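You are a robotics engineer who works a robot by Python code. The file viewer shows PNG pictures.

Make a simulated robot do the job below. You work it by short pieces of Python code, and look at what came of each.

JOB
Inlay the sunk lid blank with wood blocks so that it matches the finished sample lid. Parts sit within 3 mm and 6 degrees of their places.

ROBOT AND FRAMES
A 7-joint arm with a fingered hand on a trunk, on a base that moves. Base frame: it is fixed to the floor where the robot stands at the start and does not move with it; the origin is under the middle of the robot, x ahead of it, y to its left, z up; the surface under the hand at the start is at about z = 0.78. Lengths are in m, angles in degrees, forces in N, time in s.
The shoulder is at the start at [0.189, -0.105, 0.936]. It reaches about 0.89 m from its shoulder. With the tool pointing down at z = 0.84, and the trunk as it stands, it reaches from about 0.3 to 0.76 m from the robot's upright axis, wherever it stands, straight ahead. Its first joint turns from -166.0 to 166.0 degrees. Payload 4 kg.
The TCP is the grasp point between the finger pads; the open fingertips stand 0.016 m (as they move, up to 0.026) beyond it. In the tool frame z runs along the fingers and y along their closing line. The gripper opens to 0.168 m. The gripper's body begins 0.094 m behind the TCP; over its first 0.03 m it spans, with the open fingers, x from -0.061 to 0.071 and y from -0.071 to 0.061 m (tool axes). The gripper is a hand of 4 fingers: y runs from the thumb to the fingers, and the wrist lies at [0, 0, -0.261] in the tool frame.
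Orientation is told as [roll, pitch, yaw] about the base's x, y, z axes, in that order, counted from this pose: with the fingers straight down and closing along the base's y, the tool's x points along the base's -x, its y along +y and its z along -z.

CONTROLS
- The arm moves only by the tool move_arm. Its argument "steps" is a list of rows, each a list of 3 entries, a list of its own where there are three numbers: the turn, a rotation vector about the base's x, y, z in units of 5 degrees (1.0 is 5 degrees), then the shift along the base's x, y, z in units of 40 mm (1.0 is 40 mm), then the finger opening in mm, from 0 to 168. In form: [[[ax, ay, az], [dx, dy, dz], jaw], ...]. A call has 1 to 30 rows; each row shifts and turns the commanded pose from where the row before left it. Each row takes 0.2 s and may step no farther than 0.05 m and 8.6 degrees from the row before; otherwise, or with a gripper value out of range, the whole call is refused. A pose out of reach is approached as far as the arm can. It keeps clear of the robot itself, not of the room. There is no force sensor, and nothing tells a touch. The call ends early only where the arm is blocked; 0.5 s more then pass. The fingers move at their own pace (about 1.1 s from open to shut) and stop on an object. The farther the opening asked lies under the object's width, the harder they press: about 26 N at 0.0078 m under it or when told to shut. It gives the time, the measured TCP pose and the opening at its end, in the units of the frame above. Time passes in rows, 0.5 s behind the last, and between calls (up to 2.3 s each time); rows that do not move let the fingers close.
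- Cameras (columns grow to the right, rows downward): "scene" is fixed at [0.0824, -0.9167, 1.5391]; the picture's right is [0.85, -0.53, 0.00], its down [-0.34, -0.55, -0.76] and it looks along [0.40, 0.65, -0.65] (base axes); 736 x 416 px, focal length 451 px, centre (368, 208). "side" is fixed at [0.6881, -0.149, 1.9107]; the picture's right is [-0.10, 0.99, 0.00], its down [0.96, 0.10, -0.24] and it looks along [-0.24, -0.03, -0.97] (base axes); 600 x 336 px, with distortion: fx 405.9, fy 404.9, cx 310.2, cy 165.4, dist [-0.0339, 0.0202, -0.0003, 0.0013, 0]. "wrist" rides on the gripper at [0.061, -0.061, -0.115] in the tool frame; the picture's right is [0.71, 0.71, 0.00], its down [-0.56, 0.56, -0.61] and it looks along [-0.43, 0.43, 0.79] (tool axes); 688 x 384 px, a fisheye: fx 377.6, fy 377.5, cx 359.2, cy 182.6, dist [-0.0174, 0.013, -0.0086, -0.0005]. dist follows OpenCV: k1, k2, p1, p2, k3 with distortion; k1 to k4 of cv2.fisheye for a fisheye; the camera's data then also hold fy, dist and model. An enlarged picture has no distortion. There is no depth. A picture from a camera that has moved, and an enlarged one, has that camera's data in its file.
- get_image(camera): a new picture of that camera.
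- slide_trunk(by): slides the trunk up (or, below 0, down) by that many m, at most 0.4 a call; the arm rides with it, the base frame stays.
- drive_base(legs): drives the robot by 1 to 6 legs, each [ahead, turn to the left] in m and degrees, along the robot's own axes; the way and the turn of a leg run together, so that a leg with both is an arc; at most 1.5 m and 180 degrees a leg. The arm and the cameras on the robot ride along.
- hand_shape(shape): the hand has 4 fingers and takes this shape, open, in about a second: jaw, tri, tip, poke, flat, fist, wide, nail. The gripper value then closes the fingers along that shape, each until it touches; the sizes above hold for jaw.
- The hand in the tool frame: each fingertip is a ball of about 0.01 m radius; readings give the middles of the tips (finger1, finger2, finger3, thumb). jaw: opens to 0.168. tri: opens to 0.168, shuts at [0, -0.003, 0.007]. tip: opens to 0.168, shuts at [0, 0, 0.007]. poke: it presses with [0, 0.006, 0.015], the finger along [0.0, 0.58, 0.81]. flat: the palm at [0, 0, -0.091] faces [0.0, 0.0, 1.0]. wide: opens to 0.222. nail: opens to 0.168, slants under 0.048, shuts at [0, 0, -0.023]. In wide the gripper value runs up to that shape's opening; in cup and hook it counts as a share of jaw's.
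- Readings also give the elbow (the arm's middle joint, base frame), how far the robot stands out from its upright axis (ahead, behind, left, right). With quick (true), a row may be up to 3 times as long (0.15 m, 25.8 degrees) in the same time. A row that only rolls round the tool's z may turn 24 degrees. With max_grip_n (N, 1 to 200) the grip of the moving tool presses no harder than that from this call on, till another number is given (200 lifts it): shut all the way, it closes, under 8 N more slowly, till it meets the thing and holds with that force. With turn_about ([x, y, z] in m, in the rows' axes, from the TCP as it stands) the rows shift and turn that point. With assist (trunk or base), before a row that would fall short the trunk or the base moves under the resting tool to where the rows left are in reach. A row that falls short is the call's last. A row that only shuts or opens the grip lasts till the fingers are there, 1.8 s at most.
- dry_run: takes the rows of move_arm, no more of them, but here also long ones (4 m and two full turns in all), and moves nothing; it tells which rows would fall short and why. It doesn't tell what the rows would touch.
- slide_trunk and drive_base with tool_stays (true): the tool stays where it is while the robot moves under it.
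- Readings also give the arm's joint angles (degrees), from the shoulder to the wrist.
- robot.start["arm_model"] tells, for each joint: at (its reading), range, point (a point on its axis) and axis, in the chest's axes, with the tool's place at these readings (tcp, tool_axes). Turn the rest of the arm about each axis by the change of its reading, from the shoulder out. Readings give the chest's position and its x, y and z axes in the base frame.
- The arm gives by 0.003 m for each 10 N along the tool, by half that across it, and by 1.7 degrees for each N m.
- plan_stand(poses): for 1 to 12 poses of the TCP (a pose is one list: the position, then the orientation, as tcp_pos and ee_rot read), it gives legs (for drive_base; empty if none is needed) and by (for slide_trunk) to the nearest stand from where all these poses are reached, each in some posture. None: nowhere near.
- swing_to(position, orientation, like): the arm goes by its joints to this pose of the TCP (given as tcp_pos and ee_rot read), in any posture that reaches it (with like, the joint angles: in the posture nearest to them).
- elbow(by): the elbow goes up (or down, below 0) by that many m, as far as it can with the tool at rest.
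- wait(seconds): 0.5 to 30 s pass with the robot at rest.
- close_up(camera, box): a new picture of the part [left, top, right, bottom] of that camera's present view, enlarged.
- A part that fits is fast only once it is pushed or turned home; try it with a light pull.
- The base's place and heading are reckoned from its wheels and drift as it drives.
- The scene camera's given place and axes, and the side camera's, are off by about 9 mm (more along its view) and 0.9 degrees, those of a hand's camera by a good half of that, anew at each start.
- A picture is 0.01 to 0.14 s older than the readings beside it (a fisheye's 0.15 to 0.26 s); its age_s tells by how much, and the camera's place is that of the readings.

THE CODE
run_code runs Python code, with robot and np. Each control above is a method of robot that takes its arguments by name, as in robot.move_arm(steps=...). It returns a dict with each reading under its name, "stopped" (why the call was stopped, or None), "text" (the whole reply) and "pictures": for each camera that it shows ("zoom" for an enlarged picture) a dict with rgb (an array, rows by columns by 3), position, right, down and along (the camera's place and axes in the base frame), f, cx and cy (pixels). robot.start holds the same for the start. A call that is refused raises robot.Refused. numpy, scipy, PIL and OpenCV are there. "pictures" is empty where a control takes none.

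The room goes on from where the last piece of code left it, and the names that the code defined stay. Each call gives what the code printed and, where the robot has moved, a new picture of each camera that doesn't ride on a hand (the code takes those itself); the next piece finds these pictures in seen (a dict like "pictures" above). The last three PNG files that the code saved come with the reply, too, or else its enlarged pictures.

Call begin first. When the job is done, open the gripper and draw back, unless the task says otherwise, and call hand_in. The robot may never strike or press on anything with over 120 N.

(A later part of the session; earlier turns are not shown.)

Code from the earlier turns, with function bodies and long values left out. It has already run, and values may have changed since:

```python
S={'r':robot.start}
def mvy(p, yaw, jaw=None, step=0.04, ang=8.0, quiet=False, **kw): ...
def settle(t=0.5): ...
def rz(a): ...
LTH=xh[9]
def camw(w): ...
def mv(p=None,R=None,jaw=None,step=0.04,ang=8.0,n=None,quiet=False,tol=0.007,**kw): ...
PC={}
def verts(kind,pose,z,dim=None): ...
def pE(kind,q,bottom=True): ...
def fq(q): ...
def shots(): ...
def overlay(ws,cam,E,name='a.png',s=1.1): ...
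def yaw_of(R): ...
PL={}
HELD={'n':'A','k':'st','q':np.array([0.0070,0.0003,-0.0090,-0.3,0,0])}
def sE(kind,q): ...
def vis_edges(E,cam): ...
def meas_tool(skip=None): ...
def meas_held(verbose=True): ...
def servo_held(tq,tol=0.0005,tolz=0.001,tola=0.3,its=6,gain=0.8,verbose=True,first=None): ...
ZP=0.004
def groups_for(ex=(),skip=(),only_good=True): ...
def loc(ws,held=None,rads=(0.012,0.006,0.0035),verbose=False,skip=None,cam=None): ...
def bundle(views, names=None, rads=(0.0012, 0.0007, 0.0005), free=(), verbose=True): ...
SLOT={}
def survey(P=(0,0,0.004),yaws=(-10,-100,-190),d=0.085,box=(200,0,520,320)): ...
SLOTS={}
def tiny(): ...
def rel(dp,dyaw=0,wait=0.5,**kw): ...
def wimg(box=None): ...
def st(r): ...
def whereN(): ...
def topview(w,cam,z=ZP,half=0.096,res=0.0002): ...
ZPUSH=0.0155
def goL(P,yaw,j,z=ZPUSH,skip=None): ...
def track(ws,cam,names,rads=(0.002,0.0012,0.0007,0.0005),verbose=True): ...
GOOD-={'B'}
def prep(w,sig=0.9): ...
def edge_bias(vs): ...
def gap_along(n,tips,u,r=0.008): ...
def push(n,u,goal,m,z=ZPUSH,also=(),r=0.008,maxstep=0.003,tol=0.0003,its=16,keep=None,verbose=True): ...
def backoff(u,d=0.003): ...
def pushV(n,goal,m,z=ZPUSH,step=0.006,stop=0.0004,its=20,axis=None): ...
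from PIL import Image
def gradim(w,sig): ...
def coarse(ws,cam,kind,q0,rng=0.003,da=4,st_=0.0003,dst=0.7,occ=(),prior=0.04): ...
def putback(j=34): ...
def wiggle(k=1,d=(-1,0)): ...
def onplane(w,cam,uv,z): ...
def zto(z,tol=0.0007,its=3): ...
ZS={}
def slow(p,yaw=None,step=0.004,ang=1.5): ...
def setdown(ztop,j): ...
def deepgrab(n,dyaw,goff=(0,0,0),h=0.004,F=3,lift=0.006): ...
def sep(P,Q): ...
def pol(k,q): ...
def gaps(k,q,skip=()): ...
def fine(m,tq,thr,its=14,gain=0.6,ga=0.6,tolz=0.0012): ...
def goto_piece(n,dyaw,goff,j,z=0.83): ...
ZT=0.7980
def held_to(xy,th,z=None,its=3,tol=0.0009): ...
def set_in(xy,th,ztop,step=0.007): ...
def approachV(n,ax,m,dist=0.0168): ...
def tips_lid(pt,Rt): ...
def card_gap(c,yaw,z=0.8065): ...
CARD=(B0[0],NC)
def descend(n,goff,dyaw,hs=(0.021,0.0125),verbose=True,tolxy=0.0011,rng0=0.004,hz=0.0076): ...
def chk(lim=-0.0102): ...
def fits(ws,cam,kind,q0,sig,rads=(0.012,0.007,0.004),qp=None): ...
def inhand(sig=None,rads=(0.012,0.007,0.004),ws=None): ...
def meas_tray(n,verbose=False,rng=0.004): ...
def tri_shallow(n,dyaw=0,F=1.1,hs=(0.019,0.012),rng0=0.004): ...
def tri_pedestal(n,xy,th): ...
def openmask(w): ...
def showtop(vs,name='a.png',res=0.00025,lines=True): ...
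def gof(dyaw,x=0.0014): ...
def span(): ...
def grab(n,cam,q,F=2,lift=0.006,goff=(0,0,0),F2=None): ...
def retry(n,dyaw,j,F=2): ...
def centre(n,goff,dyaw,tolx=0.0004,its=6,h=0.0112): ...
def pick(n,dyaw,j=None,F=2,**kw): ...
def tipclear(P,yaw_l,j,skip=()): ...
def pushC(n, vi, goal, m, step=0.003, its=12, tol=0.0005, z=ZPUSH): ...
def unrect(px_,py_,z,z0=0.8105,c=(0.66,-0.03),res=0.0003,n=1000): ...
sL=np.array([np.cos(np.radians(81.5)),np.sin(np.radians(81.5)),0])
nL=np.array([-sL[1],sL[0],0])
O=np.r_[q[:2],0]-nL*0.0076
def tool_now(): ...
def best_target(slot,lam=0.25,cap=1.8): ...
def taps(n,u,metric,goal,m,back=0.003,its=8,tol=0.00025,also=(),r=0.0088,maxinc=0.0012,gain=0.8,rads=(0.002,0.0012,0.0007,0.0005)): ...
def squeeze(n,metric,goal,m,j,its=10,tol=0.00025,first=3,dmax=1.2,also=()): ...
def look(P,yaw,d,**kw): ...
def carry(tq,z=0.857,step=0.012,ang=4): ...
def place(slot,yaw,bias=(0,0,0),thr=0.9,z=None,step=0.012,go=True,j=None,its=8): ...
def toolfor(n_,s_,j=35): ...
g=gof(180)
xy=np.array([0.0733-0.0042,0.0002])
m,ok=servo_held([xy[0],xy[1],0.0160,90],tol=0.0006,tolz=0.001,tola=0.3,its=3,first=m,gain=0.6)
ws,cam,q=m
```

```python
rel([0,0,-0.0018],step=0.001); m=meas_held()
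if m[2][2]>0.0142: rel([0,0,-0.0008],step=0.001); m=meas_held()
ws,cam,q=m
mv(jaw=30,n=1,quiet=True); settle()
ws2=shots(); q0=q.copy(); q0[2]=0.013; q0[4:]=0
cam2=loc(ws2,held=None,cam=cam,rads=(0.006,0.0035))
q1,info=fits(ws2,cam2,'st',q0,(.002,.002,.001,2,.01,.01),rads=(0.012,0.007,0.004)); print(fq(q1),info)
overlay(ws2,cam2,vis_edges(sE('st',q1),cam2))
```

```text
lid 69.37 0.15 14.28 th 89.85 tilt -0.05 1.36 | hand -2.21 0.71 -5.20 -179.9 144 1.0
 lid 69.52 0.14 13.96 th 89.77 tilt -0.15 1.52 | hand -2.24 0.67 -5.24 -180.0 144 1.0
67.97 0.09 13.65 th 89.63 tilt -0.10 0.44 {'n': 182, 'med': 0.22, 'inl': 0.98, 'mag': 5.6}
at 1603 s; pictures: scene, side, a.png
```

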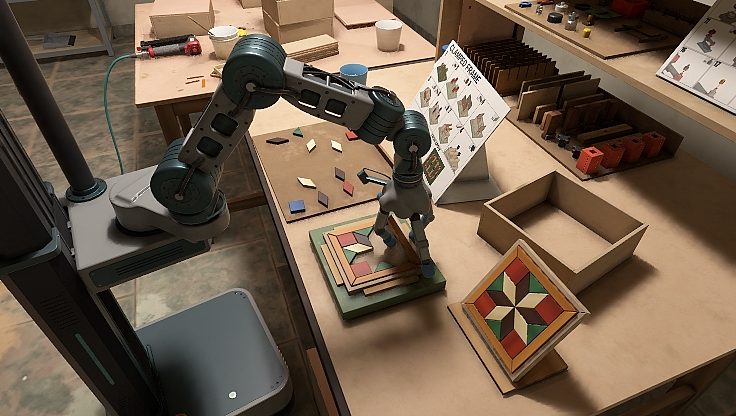

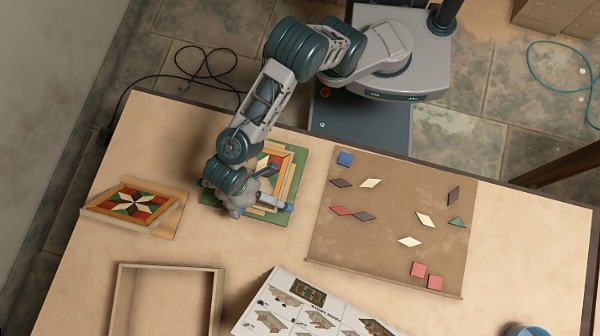

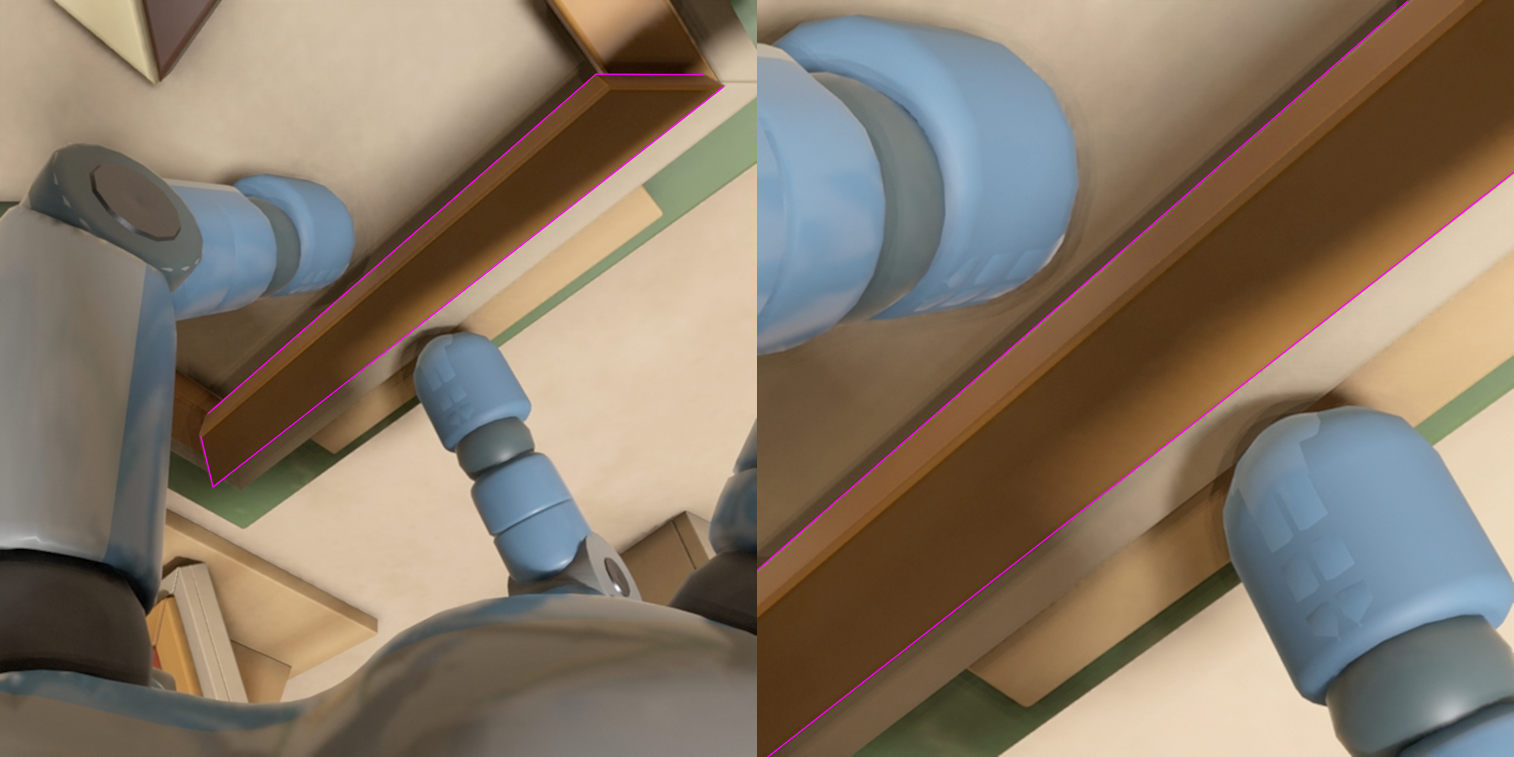

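```python
q1[2]=0.013; q1[4:]=0
PL['Cs']=['st',q1.copy()]; PC.pop('Cs'); ZS.pop('Cs',None); SLOT['Cs']=SLOTS['st0'][1]; HELD.clear()
rel([0,0,0.012],step=0.004,wait=0)
mv(jaw=30,n=1,quiet=True,max_grip_n=10)
print(tipclear([0.0485,0],0,60))
m=goL([0.0485,0.0],LTH,60,skip='Cs')
def raised(n,m,sig=(.002,.002,.002,1,.03,.03)):
    ws,cam=m[:2]; k,q0=PL[n]; q,info=fits(ws,cam,k,q0,sig,rads=(0.014,0.008,0.004)); PL[n][1]=q; print(' tool',(m[2]*1000).round(1),fq(q),info); return q
q=raised('Cs',m); overlay(m[0],m[1],vis_edges(sE('st',q),m[1]))
```

```text
[(13.0, 'Cs'), (13.5, 'Cs'), (26.4, 'Ds'), (27.1, 'B')]
at [48.78  0.31 15.26] {'n': 326, 'med': 0.17, 'inl': 0.86, 'dx': array([-0.64,  0.39,  1.47, -0.47, -1.76, -0.48])}
 tool [48.8  0.3 15.3] 68.19 0.08 13.43 th 89.72 tilt 0.33 -0.02 {'n': 106, 'med': 0.07, 'inl': 1.0, 'mag': 7.2}
at 1613 s; pictures: scene, side, a.png
```

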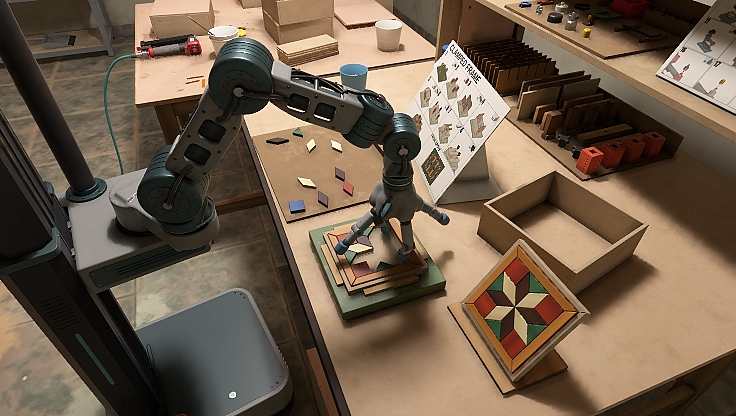

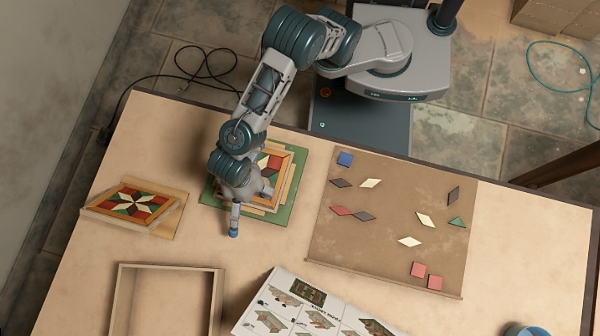

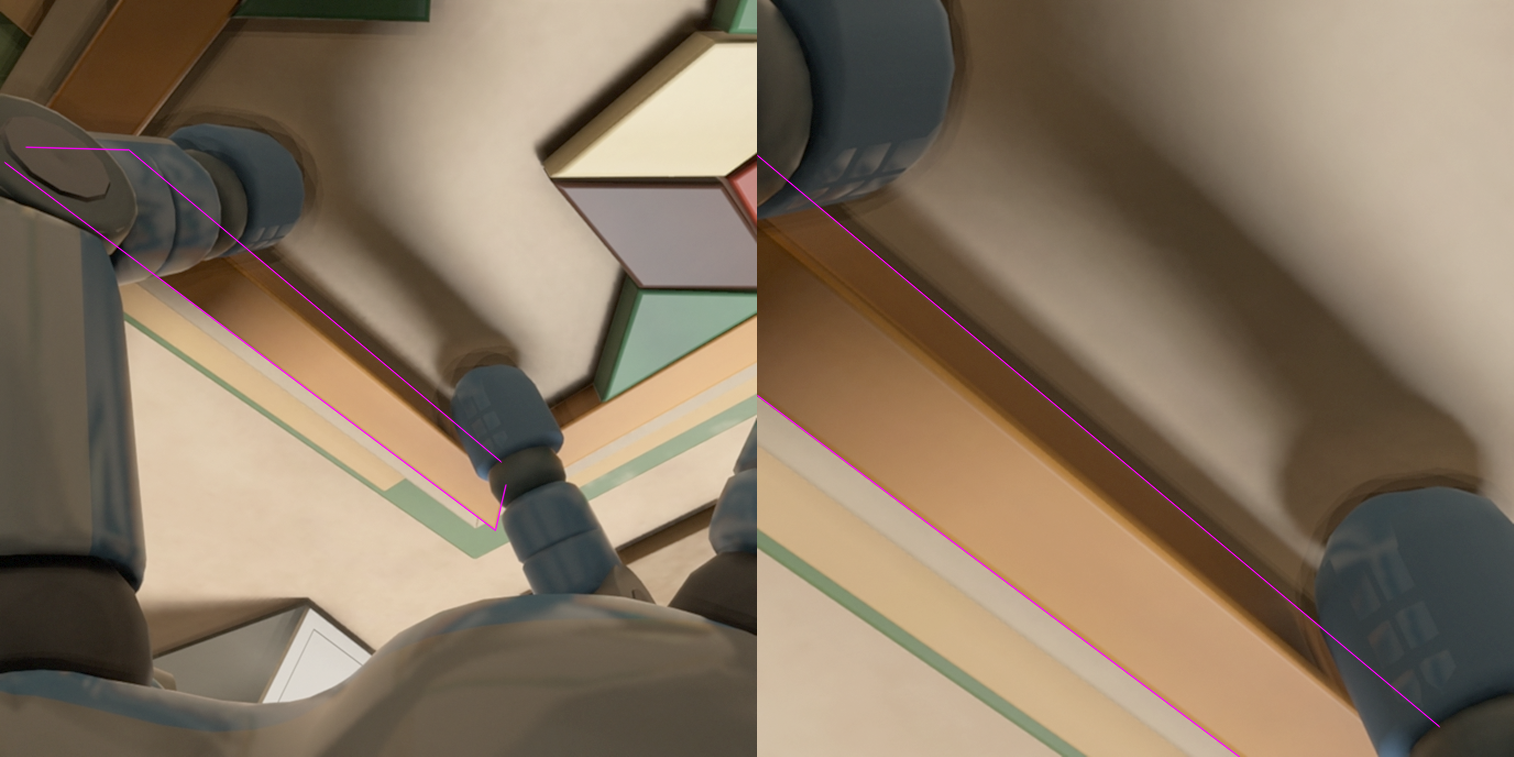

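```python
def stepx(d,u=(1,0)):
    rel(rz(LTH)@np.array([u[0]*d,u[1]*d,0]),step=0.001); return meas_tool(skip='Cs')
m=stepx(0.003); q=raised('Cs',m)
for i in range(8):
    rem=0.0728-q[0]
    if rem<0.0003: break
    old=q.copy(); m=stepx(min(0.001,max(0.0005,rem*0.4))); q=raised('Cs',m)
    if q[2]<0.012 or abs(q[4])>0.02 or abs(q[5])>0.01 or abs(q[0]-old[0])>0.0025: break
overlay(m[0],m[1],vis_edges(sE('st',q),m[1]))
```

```text
tool [51.3 -0.5 15.3] 68.74 0.08 13.51 th 90.24 tilt 0.48 -0.06 {'n': 102, 'med': 0.08, 'inl': 0.96, 'mag': 6.9}
 tool [52.7 -0.2 15.5] 69.31 0.09 13.80 th 90.76 tilt 0.60 -0.11 {'n': 102, 'med': 0.08, 'inl': 0.95, 'mag': 7.3}
 tool [53.8  0.3 15.1] 70.57 0.11 13.38 th 90.95 tilt 0.51 -0.19 {'n': 102, 'med': 0.09, 'inl': 0.97, 'mag': 7.3}
 tool [55.1 -0.7 16.4] 71.81 -0.36 9.11 th 90.78 tilt 3.27 0.41 {'n': 107, 'med': 0.07, 'inl': 0.95, 'mag': 7.2}
at 1618 s; pictures: scene, side, a.png
```

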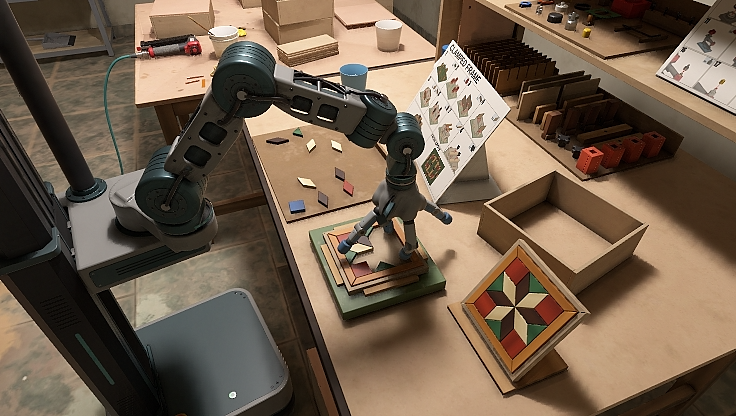

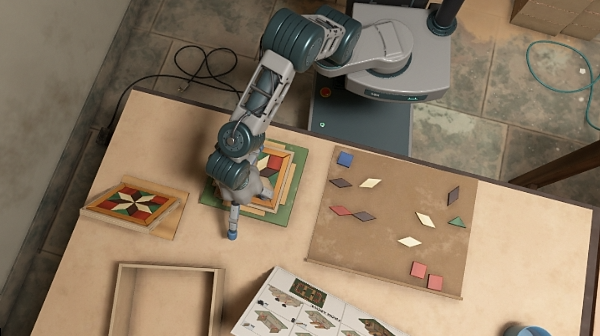

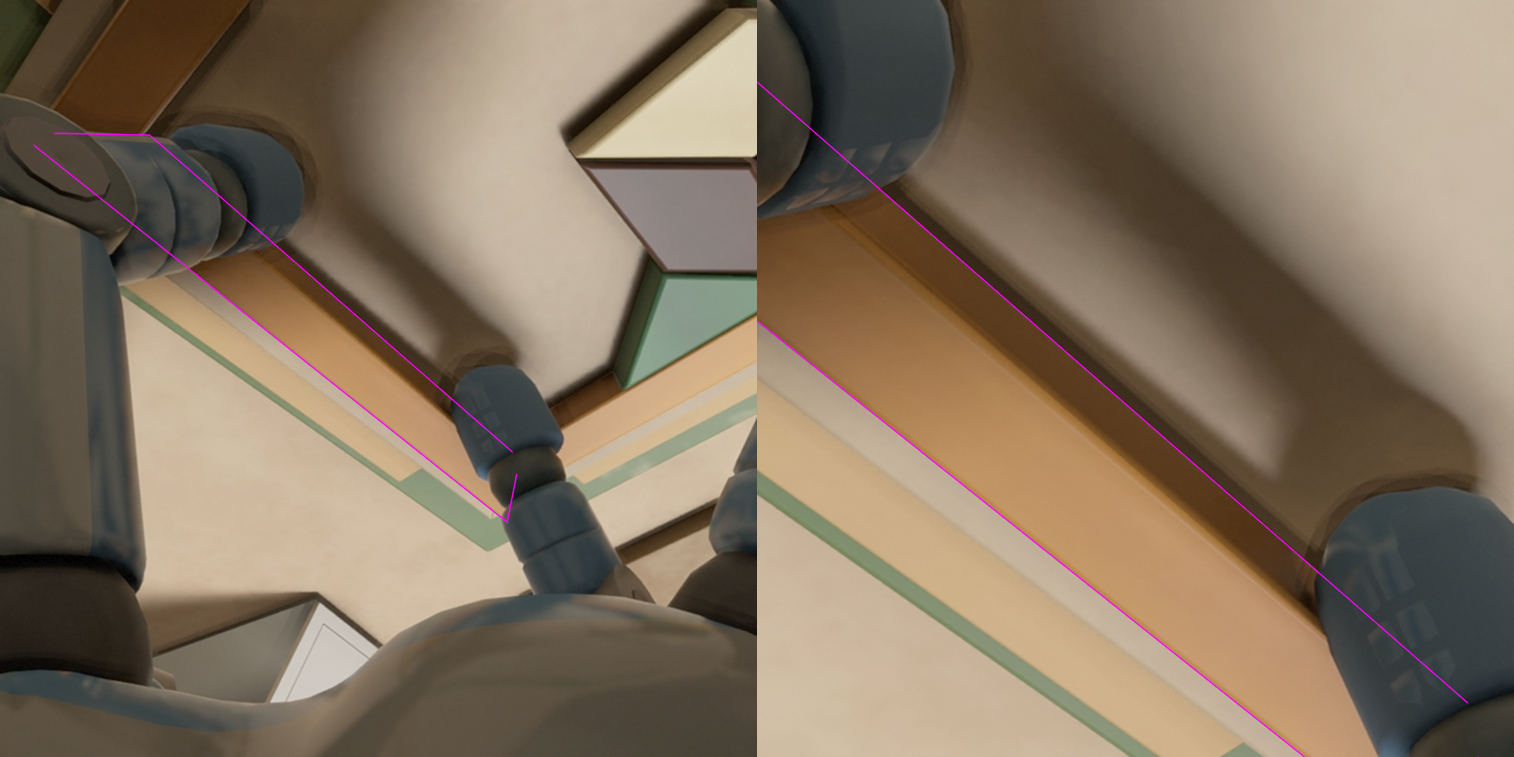

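```python
for i in range(4):
    rel(rz(LTH)@np.array([0.0003,0,0]),-0.7,step=0.001); m=meas_tool(skip='Cs'); q=raised('Cs',m); print(yaw_of(m[3]))
    if q[2]<0.0075 or abs(q[4])<0.03: break
overlay(m[0],m[1],vis_edges(sE('st',q),m[1]))
```

```text
tool [55.7  0.2 15.5] 73.10 0.45 3.82 th 90.16 tilt 0.30 1.16 {'n': 95, 'med': 0.09, 'inl': 0.96, 'mag': 9.9}
0.028733145562384266
at 1619 s; pictures: scene, side, a.png
```

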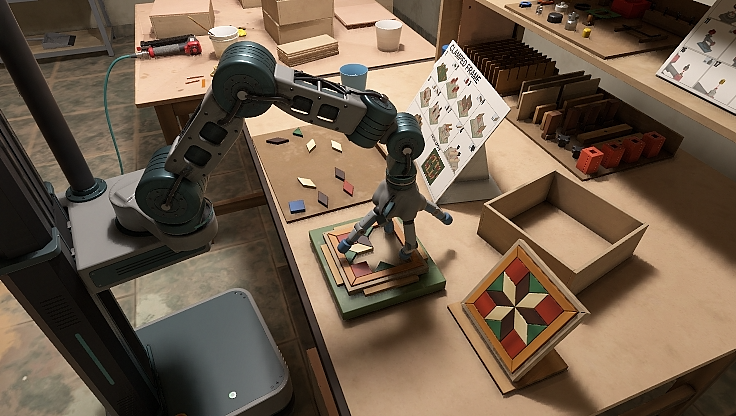

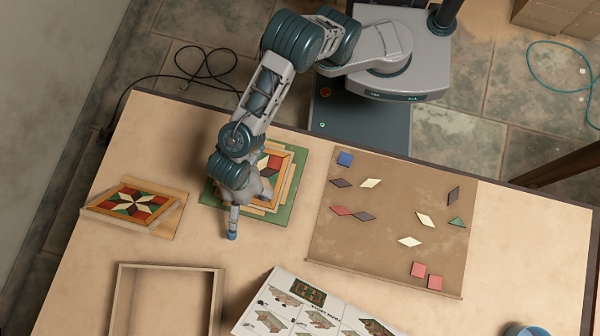

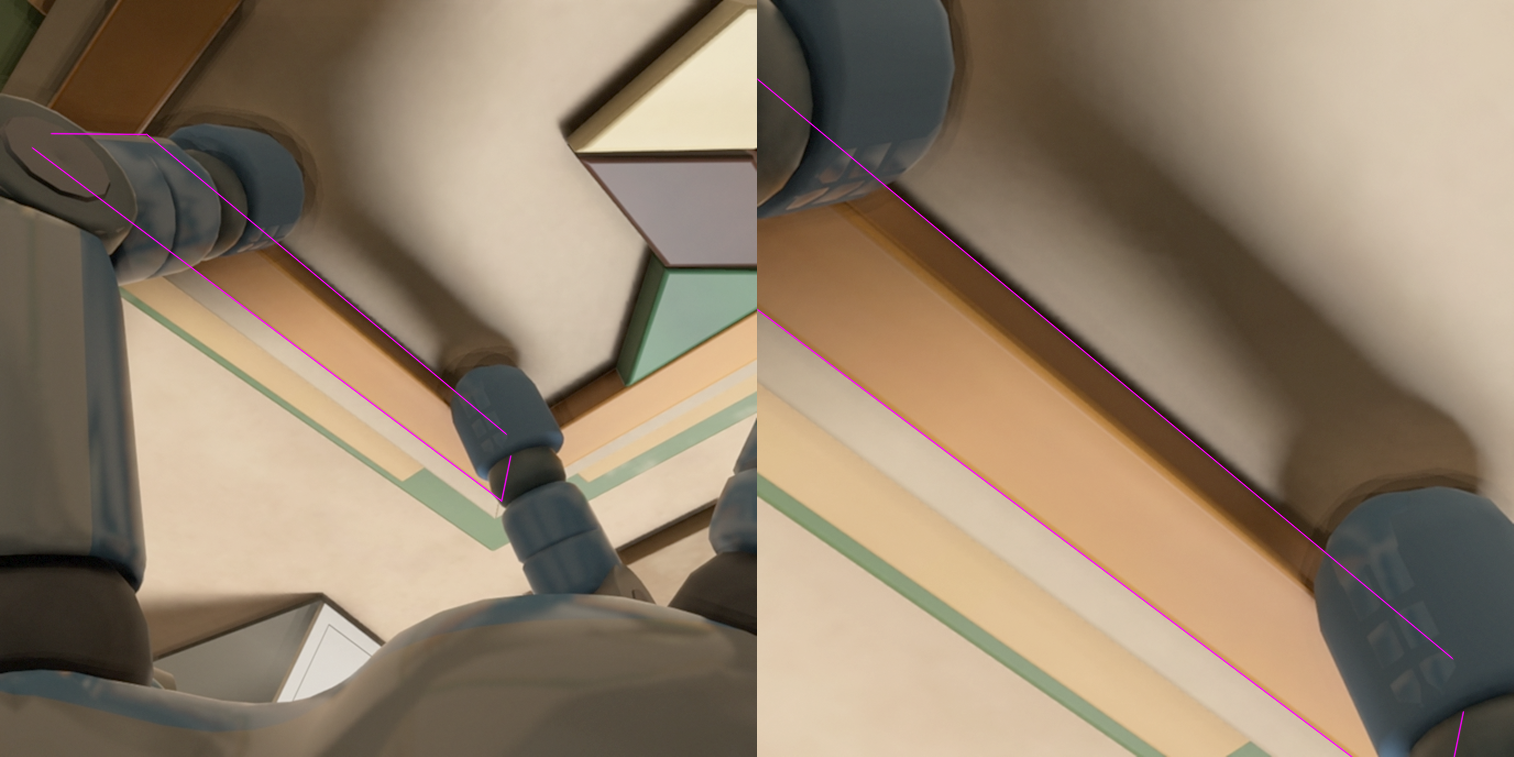

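```python
PL['Cs'][1][2]=ZP; PL['Cs'][1][4:]=0
track(m[0],m[1],['Cs'])
m=push('Cs',(1,0),0.0738,m,r=0.0088,maxstep=0.0006,its=4)
backoff((1,0)); GOOD.add('Cs')
vs=survey(); bundle(vs,rads=(0.0015,0.001,0.0007,0.0005),free=()); showtop(vs,res=0.0003)
```

```text
Cs 72.89 0.45 4.00 th 89.96 tilt 0.00 0.00 n 91 med 0.04 inl 1.00 | off -0.40 0.45 (0.60) -0.04 deg
 tool [57.1  0.5 15.5] gap 0.8 lag -0.1 -> 72.87 0.45 4.00 th 90.02 tilt 0.00 | off -0.42 0.45 (0.62) 0.02 deg
 tool [57.5  0.2 16. ] gap 0.4 lag 0.0 -> 72.88 0.45 4.00 th 90.03 tilt 0.00 | off -0.41 0.45 (0.61) 0.03 deg
 tool [57.5  0.2 16. ] gap 0.4 lag 0.6 -> 72.88 0.45 4.00 th 90.03 tilt 0.00 | off -0.42 0.45 (0.61) 0.03 deg
 piece does not follow; stop
A -74.03 -0.14 4.00 th -89.99 tilt 0.00 0.00 n 171 med 0.15 inl 0.95 | off -0.73 -0.14 (0.75) 0.01 deg
B -0.02 74.13 4.00 th 179.92 tilt 0.00 0.00 n 173 med 0.21 inl 0.99 | off -0.02 0.83 (0.83) -0.08 deg
S1 -46.14 46.96 4.00 th -0.45 tilt 0.00 0.00 n 165 med 0.26 inl 0.83 | off 0.03 0.79 (0.79) -0.45 deg
T1 0.10 57.28 4.00 th 180.03 tilt 0.00 0.00 n 127 med 0.16 inl 1.00 | off 0.10 1.10 (1.10) 0.03 deg
D4 -13.34 33.64 4.00 th 113.09 tilt 0.00 0.00 n 168 med 0.25 inl 0.88 | off 0.18 0.99 (1.00) 0.59 deg
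Ds 0.16 -73.24 4.00 th -0.01 tilt 0.00 0.00 n 181 med 0.16 inl 1.00 | off 0.16 0.06 (0.17) -0.01 deg
T2 -0.66 -56.85 4.00 th 0.07 tilt 0.00 0.00 n 197 med 0.34 inl 0.92 | off -0.66 -0.67 (0.94) 0.07 deg
T3 -57.62 0.88 4.00 th -89.51 tilt 0.00 0.00 n 132 med 0.44 inl 0.71 | off -1.44 0.88 (1.68) 0.49 deg
S2 -47.59 -46.82 4.00 th -0.01 tilt 0.00 0.00 n 210 med 0.16 inl 0.87 | off -1.42 -0.65 (1.56) -0.01 deg
C4 -32.21 13.62 4.00 th -20.47 tilt 0.00 0.00 n 192 med 0.20 inl 0.88 | off 0.44 0.10 (0.45) 2.03 deg
Cs 72.40 0.74 4.00 th 90.14 tilt 0.00 0.00 n 228 med 0.58 inl 0.67 | off -0.90 0.74 (1.16) 0.14 deg
at 1633 s; pictures: scene, side, a.png
```

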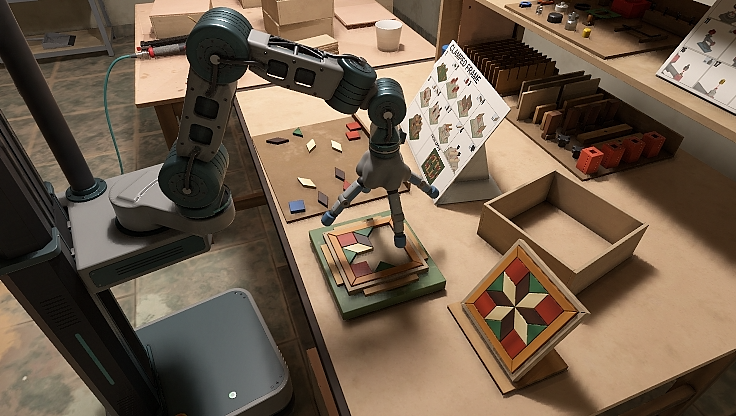

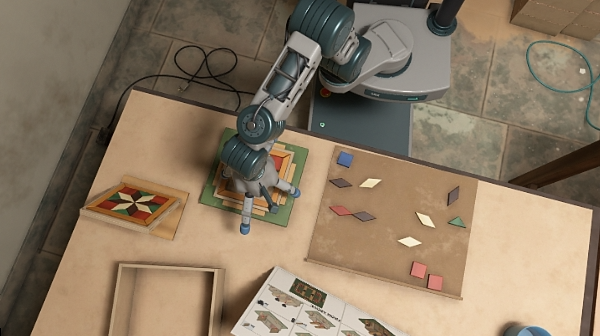

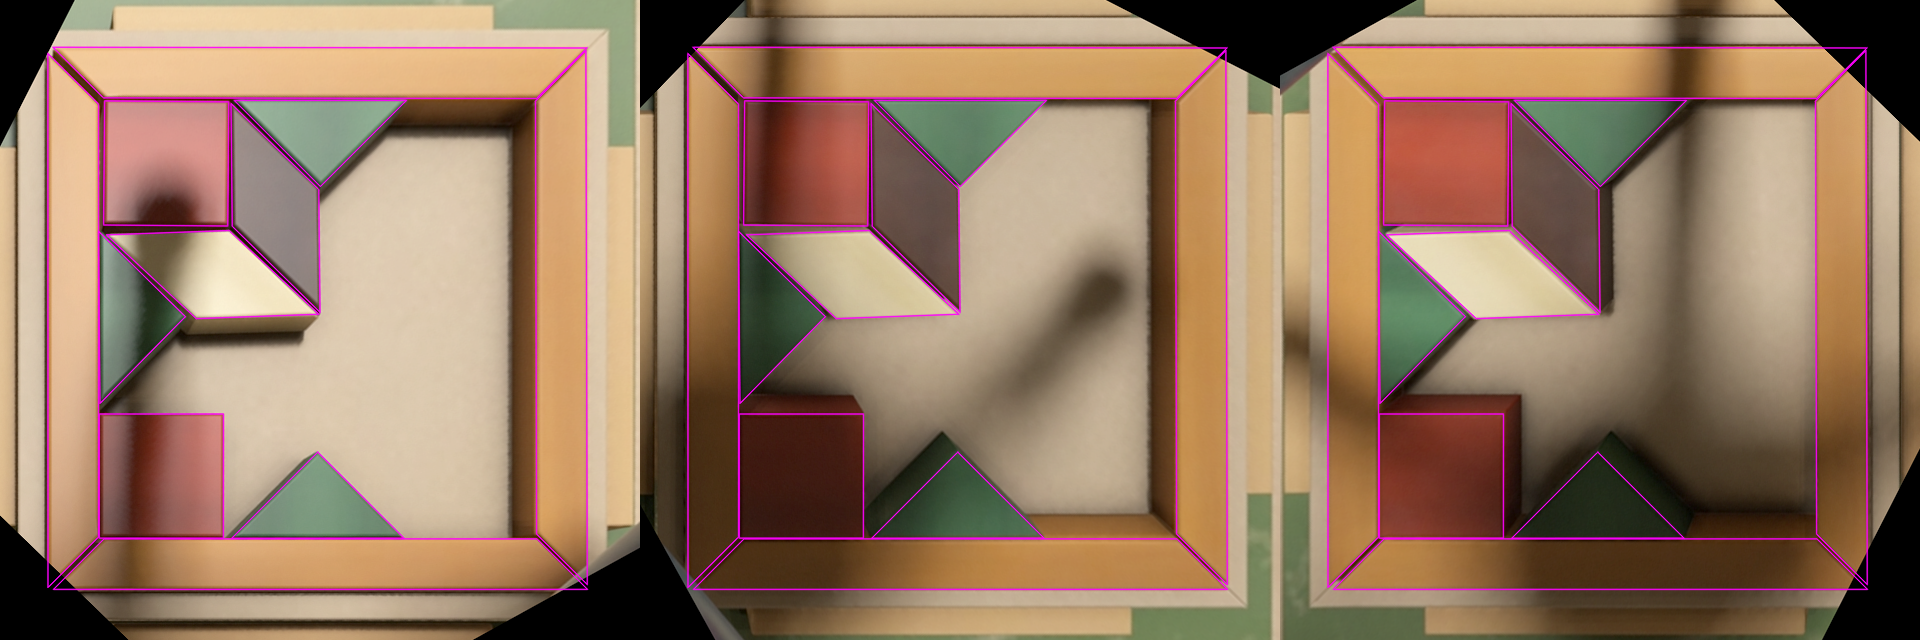

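```python
m=goL([0.054,0.0],LTH-0.5,60,z=0.0145)
GOOD.discard('Cs'); track(m[0],m[1],['Cs'])
m=stepx(0.002); track(m[0],m[1],['Cs']); print((m[2]*1000).round(1))
still=0
for i in range(7):
    old=PL['Cs'][1][0]; m=stepx(0.0006); track(m[0],m[1],['Cs']); print((m[2]*1000).round(1),round(yaw_of(m[3]),2))
    if PL['Cs'][1][0]>0.0736 or m[2][0]>0.0588: break
overlay(m[0],m[1],pE('st',PL['Cs'][1],False))
```

```text
at [53.4   0.36 14.74] {'n': 399, 'med': 0.35, 'inl': 0.79, 'dx': array([-0.04, -0.43,  1.39, -2.47, -4.91, -0.97])}
Cs 72.56 0.74 4.00 th 90.08 tilt 0.00 0.00 n 94 med 0.08 inl 0.89 | off -0.74 0.74 (1.05) 0.08 deg
Cs 72.76 0.74 4.00 th 90.09 tilt 0.00 0.00 n 90 med 0.07 inl 0.99 | off -0.54 0.74 (0.92) 0.09 deg
[56.7 -0.  14. ]
Cs 72.74 0.74 4.00 th 90.11 tilt 0.00 0.00 n 89 med 0.06 inl 1.00 | off -0.55 0.74 (0.93) 0.11 deg
[56.6 -0.1 14. ] 0.35
Cs 73.39 0.74 4.00 th 89.99 tilt 0.00 0.00 n 89 med 0.04 inl 1.00 | off 0.10 0.74 (0.75) -0.01 deg
[57.8  0.5 14.2] 0.44
Cs 73.38 0.74 4.00 th 89.98 tilt 0.00 0.00 n 89 med 0.04 inl 1.00 | off 0.09 0.74 (0.75) -0.02 deg
[57.8  0.5 14.1] 0.39
Cs 73.18 0.74 4.00 th 89.97 tilt 0.00 0.00 n 90 med 0.16 inl 0.99 | off -0.12 0.74 (0.75) -0.03 deg
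[57.3  0.3 15.8] 0.45
Cs 74.11 0.74 4.00 th 90.04 tilt 0.00 0.00 n 92 med 0.05 inl 0.96 | off 0.81 0.74 (1.10) 0.04 deg
[59.4 -0.2 15.5] 0.29
at 1649 s; pictures: scene, side, a.png
```

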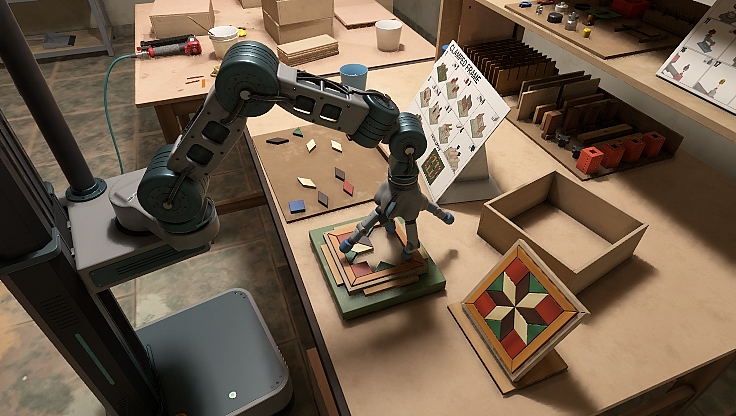

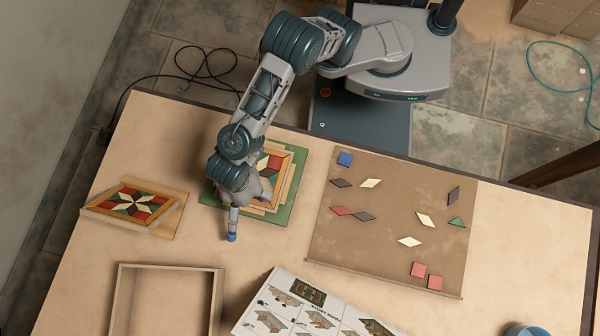

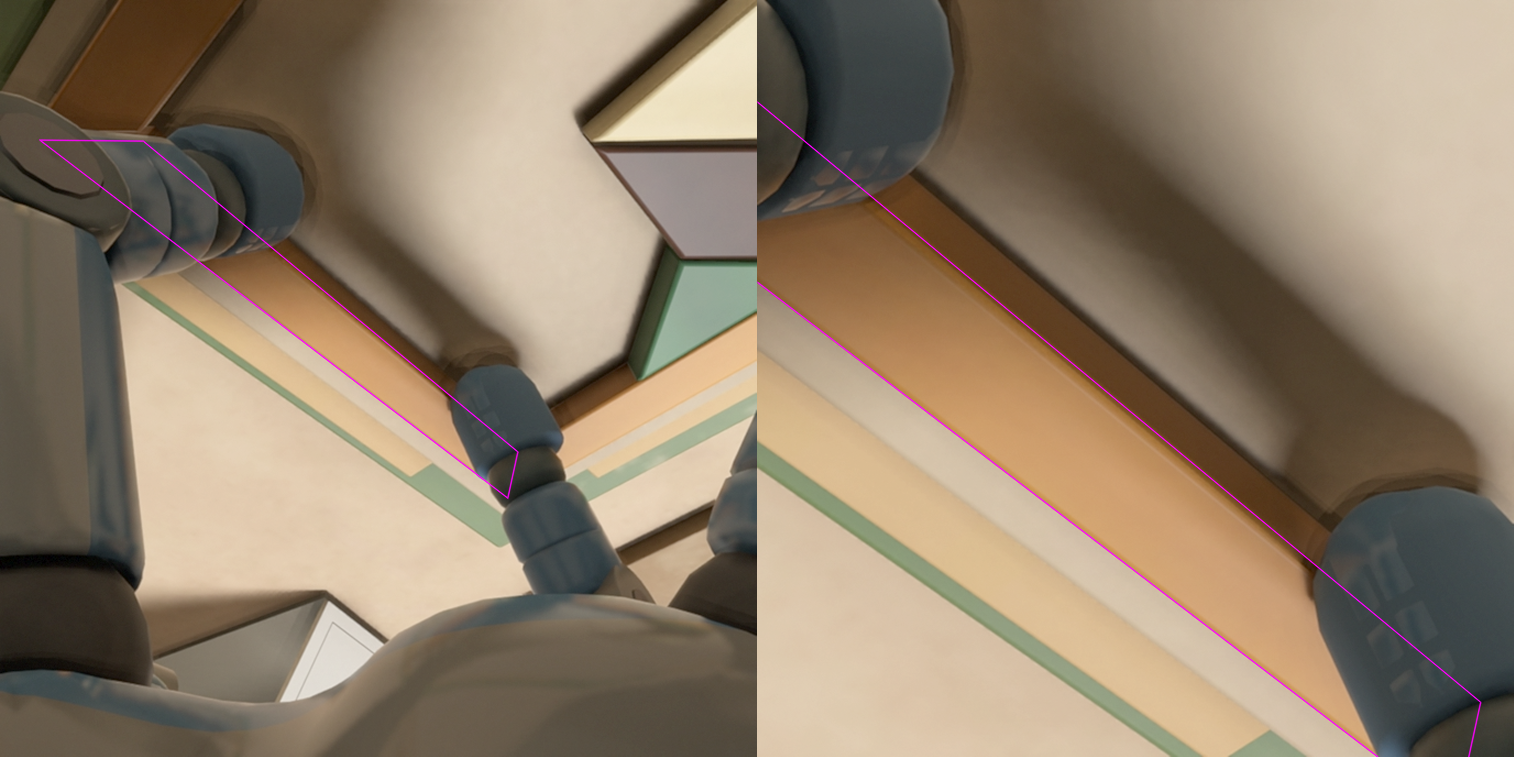

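```python
backoff((1,0)); GOOD.add('Cs'); PL['Cs'][1][0]=0.0738
mvy([0.52,-0.05,0.88],-40,jaw=45,quiet=True,tol=0.01)
look([0.675,0.155,ZT],-12,0.085,quiet=True)
ws=[wimg((200,20,520,340))]; cam=camw(ws[0]); E=[]
for n in ('S3','S4'):
    p=PC[n][1]; q,sc=coarse(ws,cam,'sq',[p[0],p[1],ZT,p[2],0,0],rng=0.005,da=5,st_=0.0005,dst=1,prior=0.02)
    q,info=fits(ws,cam,'sq',q,[.003,.003,.0002,2,1e-4,1e-4],rads=(0.005,0.004),qp=[q[0],q[1],ZT,q[3],0,0]); print(n,fq(q),info); PC[n][1]=np.array([q[0],q[1],q[3]]); E+=vis_edges(sE('sq',q),cam)
    V_=verts('sq',PC[n][1],0)[:,:2]; print((np.c_[(V_-O[:2])@nL[:2],(V_-O[:2])@sL[:2]]*1000).round(1))
overlay(ws,cam,E,s=1.3); Image.fromarray(wimg()['rgb']).save('b.png')
```

```text
S3 661.66 138.20 798.05 th -12.70 tilt 0.00 -0.00 {'n': 69, 'med': 0.11, 'inl': 0.99, 'mag': 8.1}
[[ 24.4 156.6]
 [ 61.5 159.3]
 [ 64.2 122.1]
 [ 27.1 119.4]]
S4 688.11 177.95 798.69 th -7.11 tilt 0.00 -0.00 {'n': 69, 'med': 0.29, 'inl': 0.75, 'mag': 14.9}
[[  5.8 201.6]
 [ 43.1 200.7]
 [ 42.2 163.5]
 [  4.9 164.4]]
at 1656 s; pictures: scene, side, a.png, b.png
```

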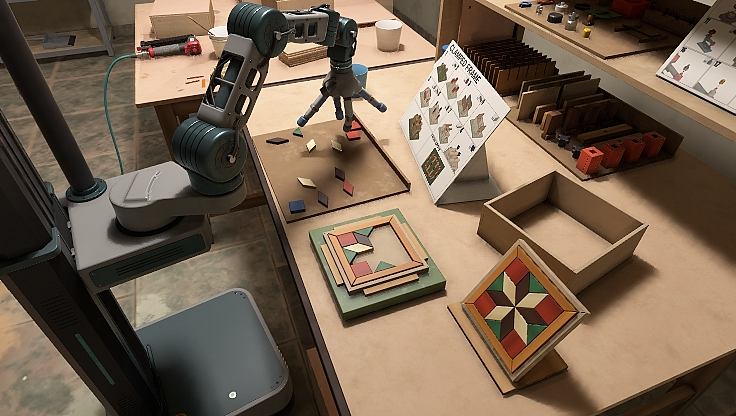

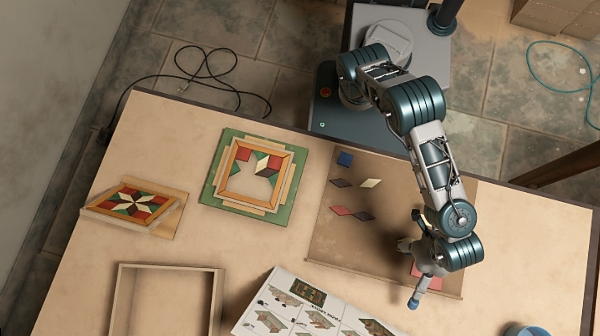

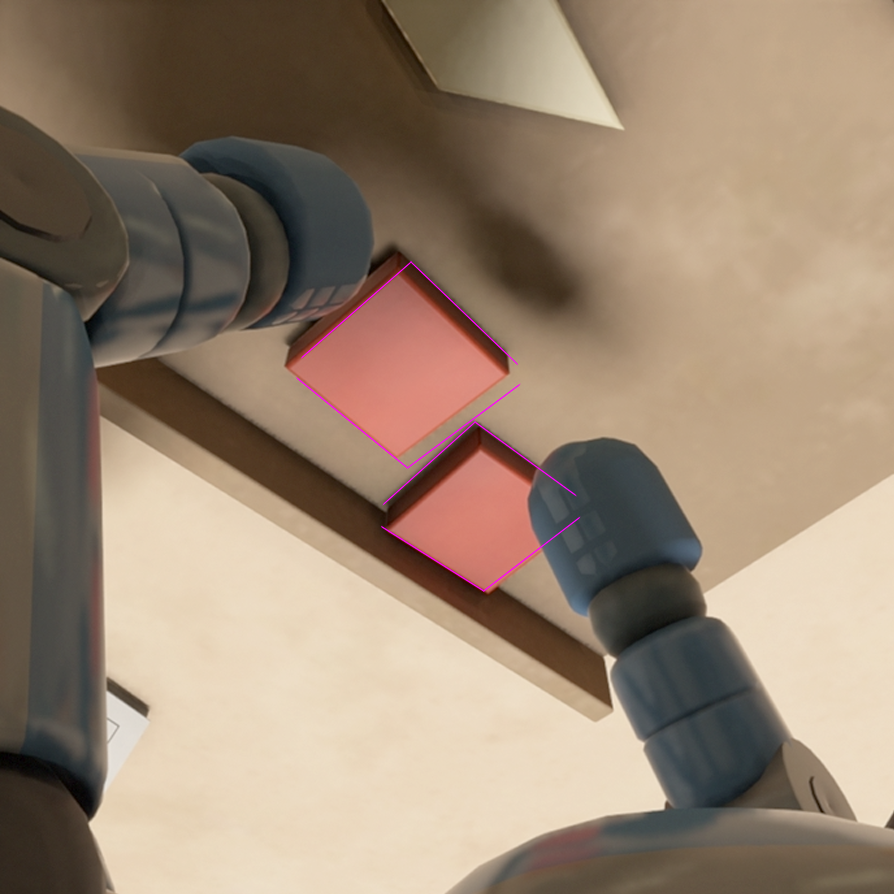

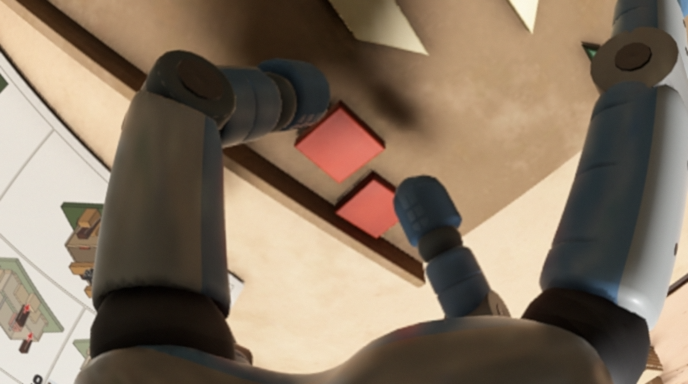

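```python
PC['S3'][1]=np.array([0.6614,0.1335,-12.8]); E=[]
for n in ('S3','S4'):
    p=PC[n][1]; q,sc=coarse(ws,cam,'sq',[p[0],p[1],ZT,p[2],0,0],rng=0.0025,da=2,st_=0.0004,dst=1,prior=0.05)
    q,info=fits(ws,cam,'sq',q,[.003,.003,.0002,2,1e-4,1e-4],rads=(0.005,0.004),qp=[q[0],q[1],ZT,q[3],0,0]); print(n,fq(q),info); PC[n][1]=np.array([q[0],q[1],q[3]]); E+=vis_edges(sE('sq',q),cam)
    V_=verts('sq',PC[n][1],0)[:,:2]; print((np.c_[(V_-O[:2])@nL[:2],(V_-O[:2])@sL[:2]]*1000).round(1))
E+=[('lip',np.r_[(O+sL*0.05)[:2],0.789],np.r_[(O+sL*0.25)[:2],0.789]),('lip',np.r_[(O+sL*0.05)[:2],0.811],np.r_[(O+sL*0.25)[:2],0.811])]
overlay(ws,cam,E,s=1.3); print(CARD)
for c,yw in (((0.650,0.136),-12.7),((0.650,0.136),-5),((0.688,0.178),-7),((0.688,0.178),0)): print(c,yw,card_gap(c,yw))
w=ws[0]
for uv in ((148/1.3,712/1.3),(612/1.3,712/1.3),(598/1.3,720/1.3),(606/1.3,655/1.3)):
    try: print(uv,[onplane(w,cam,np.array(uv),z).round(4) for z in (0.779,0.789,0.811)])
    except Exception as e: print(e)
```

```text
S3 660.69 134.38 798.25 th -12.76 tilt 0.00 0.00 {'n': 81, 'med': 0.18, 'inl': 1.0, 'mag': 6.7}
[[ 24.7 152.6]
 [ 61.9 155.4]
 [ 64.6 118.2]
 [ 27.5 115.5]]
S4 688.11 177.95 798.69 th -7.11 tilt 0.00 -0.00 {'n': 69, 'med': 0.3, 'inl': 0.75, 'mag': 14.9}
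[[  5.8 201.6]
 [ 43.1 200.7]
 [ 42.2 163.5]
 [  4.9 164.4]]
(array([ 0.68994105, -0.24643953,  0.783     ]), array([-0.81188545,  0.25690139,  0.52425537]))
(0.65, 0.136) -12.7 [244, 34, 231, 38, 237, 84, 221]
(0.65, 0.136) -5 [242, 36, 229, 40, 235, 86, 213]
(0.688, 0.178) -7 [223, 15, 210, 19, 216, 65, 195]
(0.688, 0.178) 0 [219, 18, 207, 22, 213, 67, 187]
too many indices for array: array is 1-dimensional, but 2 were indexed
too many indices for array: array is 1-dimensional, but 2 were indexed
too many indices for array: array is 1-dimensional, but 2 were indexed
too many indices for array: array is 1-dimensional, but 2 were indexed
at 1656 s; pictures: a.png
```

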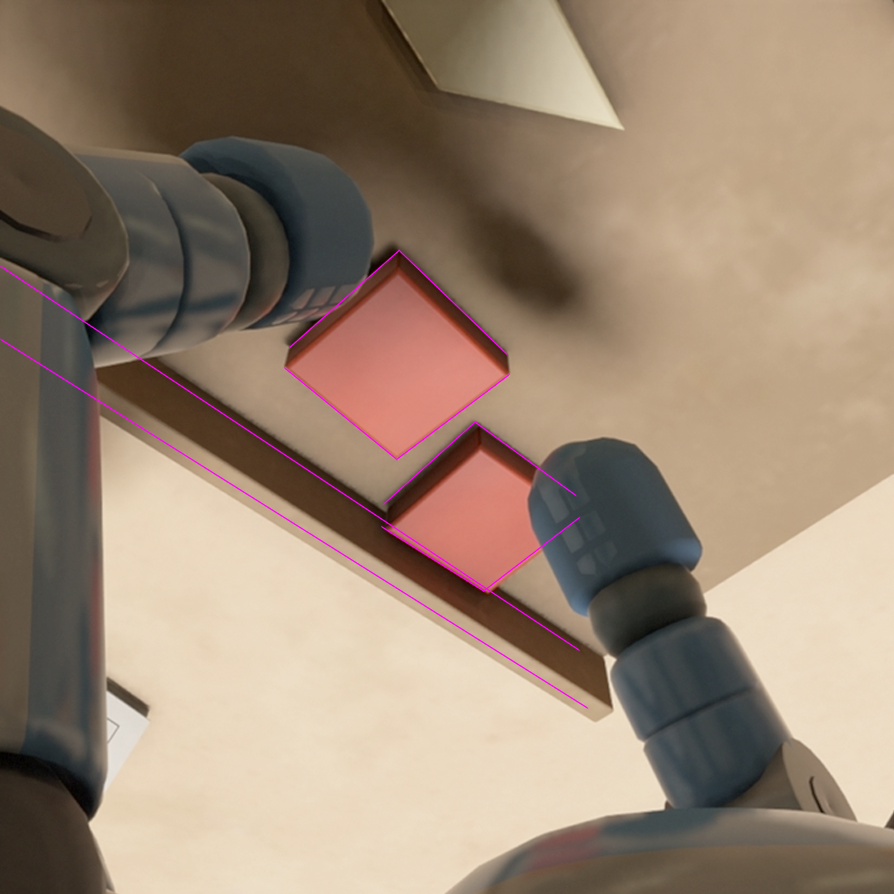

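```python
g=gof(0)+np.array([-0.0120,0,0]); p=PC['S3'][1]
print(card_gap(p[:2]+(rz(p[2])@g)[:2],p[2]))
goto_piece('S3',0,g,45)
ws,cam,q=descend('S3',g,0,hz=0.0100); overlay(ws,cam,vis_edges(sE('sq',q),cam)); print(st(S['r']))
```

```text
[244, 33, 231, 38, 237, 84, 221]
clear [(-2.0, 'S4'), (27.4, 'C3'), (98.1, 'C2')] yaw -12.8
 tool in piece [-6.58  0.01 30.09] 0.88 z 0.8284 jump [ 1.1  0.6 -0.1] 144 1.0
 tool in piece [-1.08 -0.23 20.67] 0.09 z 0.8182 jump [-0.   0.4 -0. ] 159 0.99
 tool in piece [-1.6  -0.69 12.23] 0.07 z 0.8108 jump [-0.4 -0.9  0. ] 178 0.98
 tool in piece [-0.09  0.42 12.11] 0.07 z 0.8113 jump [ 0.4 -0.  -0. ] 171 0.99
 tool in piece [-0.31 -0.54 10.03] 0.04 z 0.8084 jump [ 0.2 -0.3  0. ] 183 0.97
t 1663.5 w 45.0 f2 32.6 6.6 th -32.3 6.0 f1 123.6 -13.3 f3 -123.6 -13.3 z 0.8086
at 1664 s; pictures: scene, side, a.png
```

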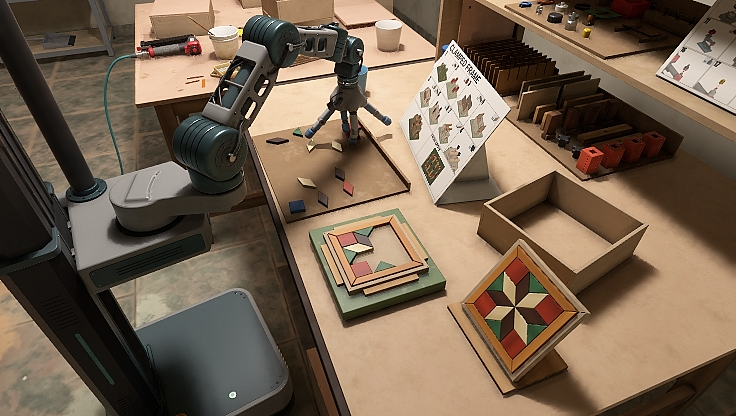

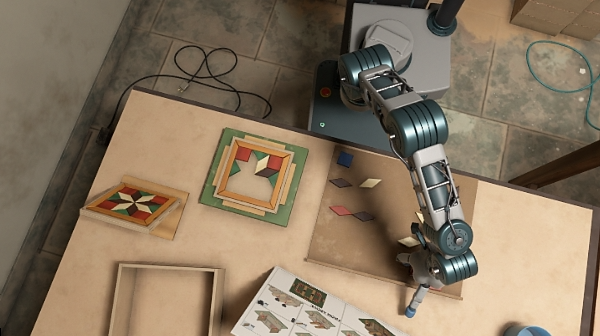

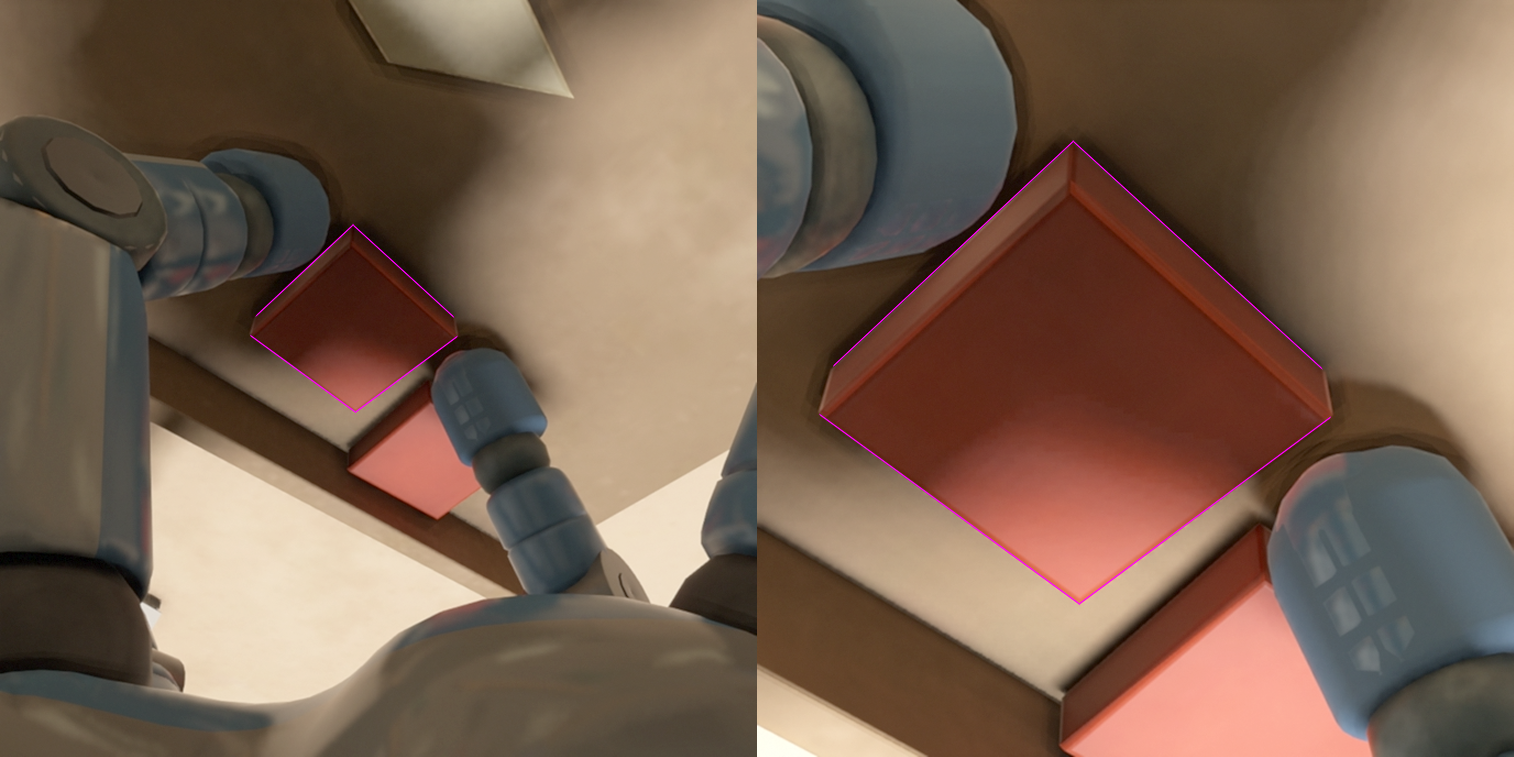

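```python
rel([0,0,-0.0005],step=0.001)
mv(jaw=0,n=1,quiet=True,max_grip_n=1.1); settle(1.0); print(st(S['r']))
d=rz(PC['S3'][1][2])@np.array([-0.017,-0.004,0]); rel(d,step=0.002); print(st(S['r']))
mv(jaw=45,n=1,quiet=True); settle(); PC['S3'][1][:2]+=d[:2]
ws,cam,q,pt,Rt,info=meas_tray('S3'); print(fq(q),info); PC['S3'][1]=np.array([q[0],q[1],q[3]])
overlay(ws,cam,vis_edges(sE('sq',q),cam))
```

```text
t 1667.0 w 34.4 f2 28.3 6.1 th -25.1 7.1 f1 122.6 -11.0 f3 -121.6 -11.2 z 0.8086
t 1669.8 w 34.9 f2 28.3 6.1 th -25.1 7.1 f1 122.6 -11.0 f3 -121.6 -11.2 z 0.8073
646.75 136.20 797.92 th -13.14 tilt 0.00 0.00 {'n': 185, 'med': 0.12, 'inl': 0.98, 'mag': 6.2}
at 1671 s; pictures: scene, side, a.png
```

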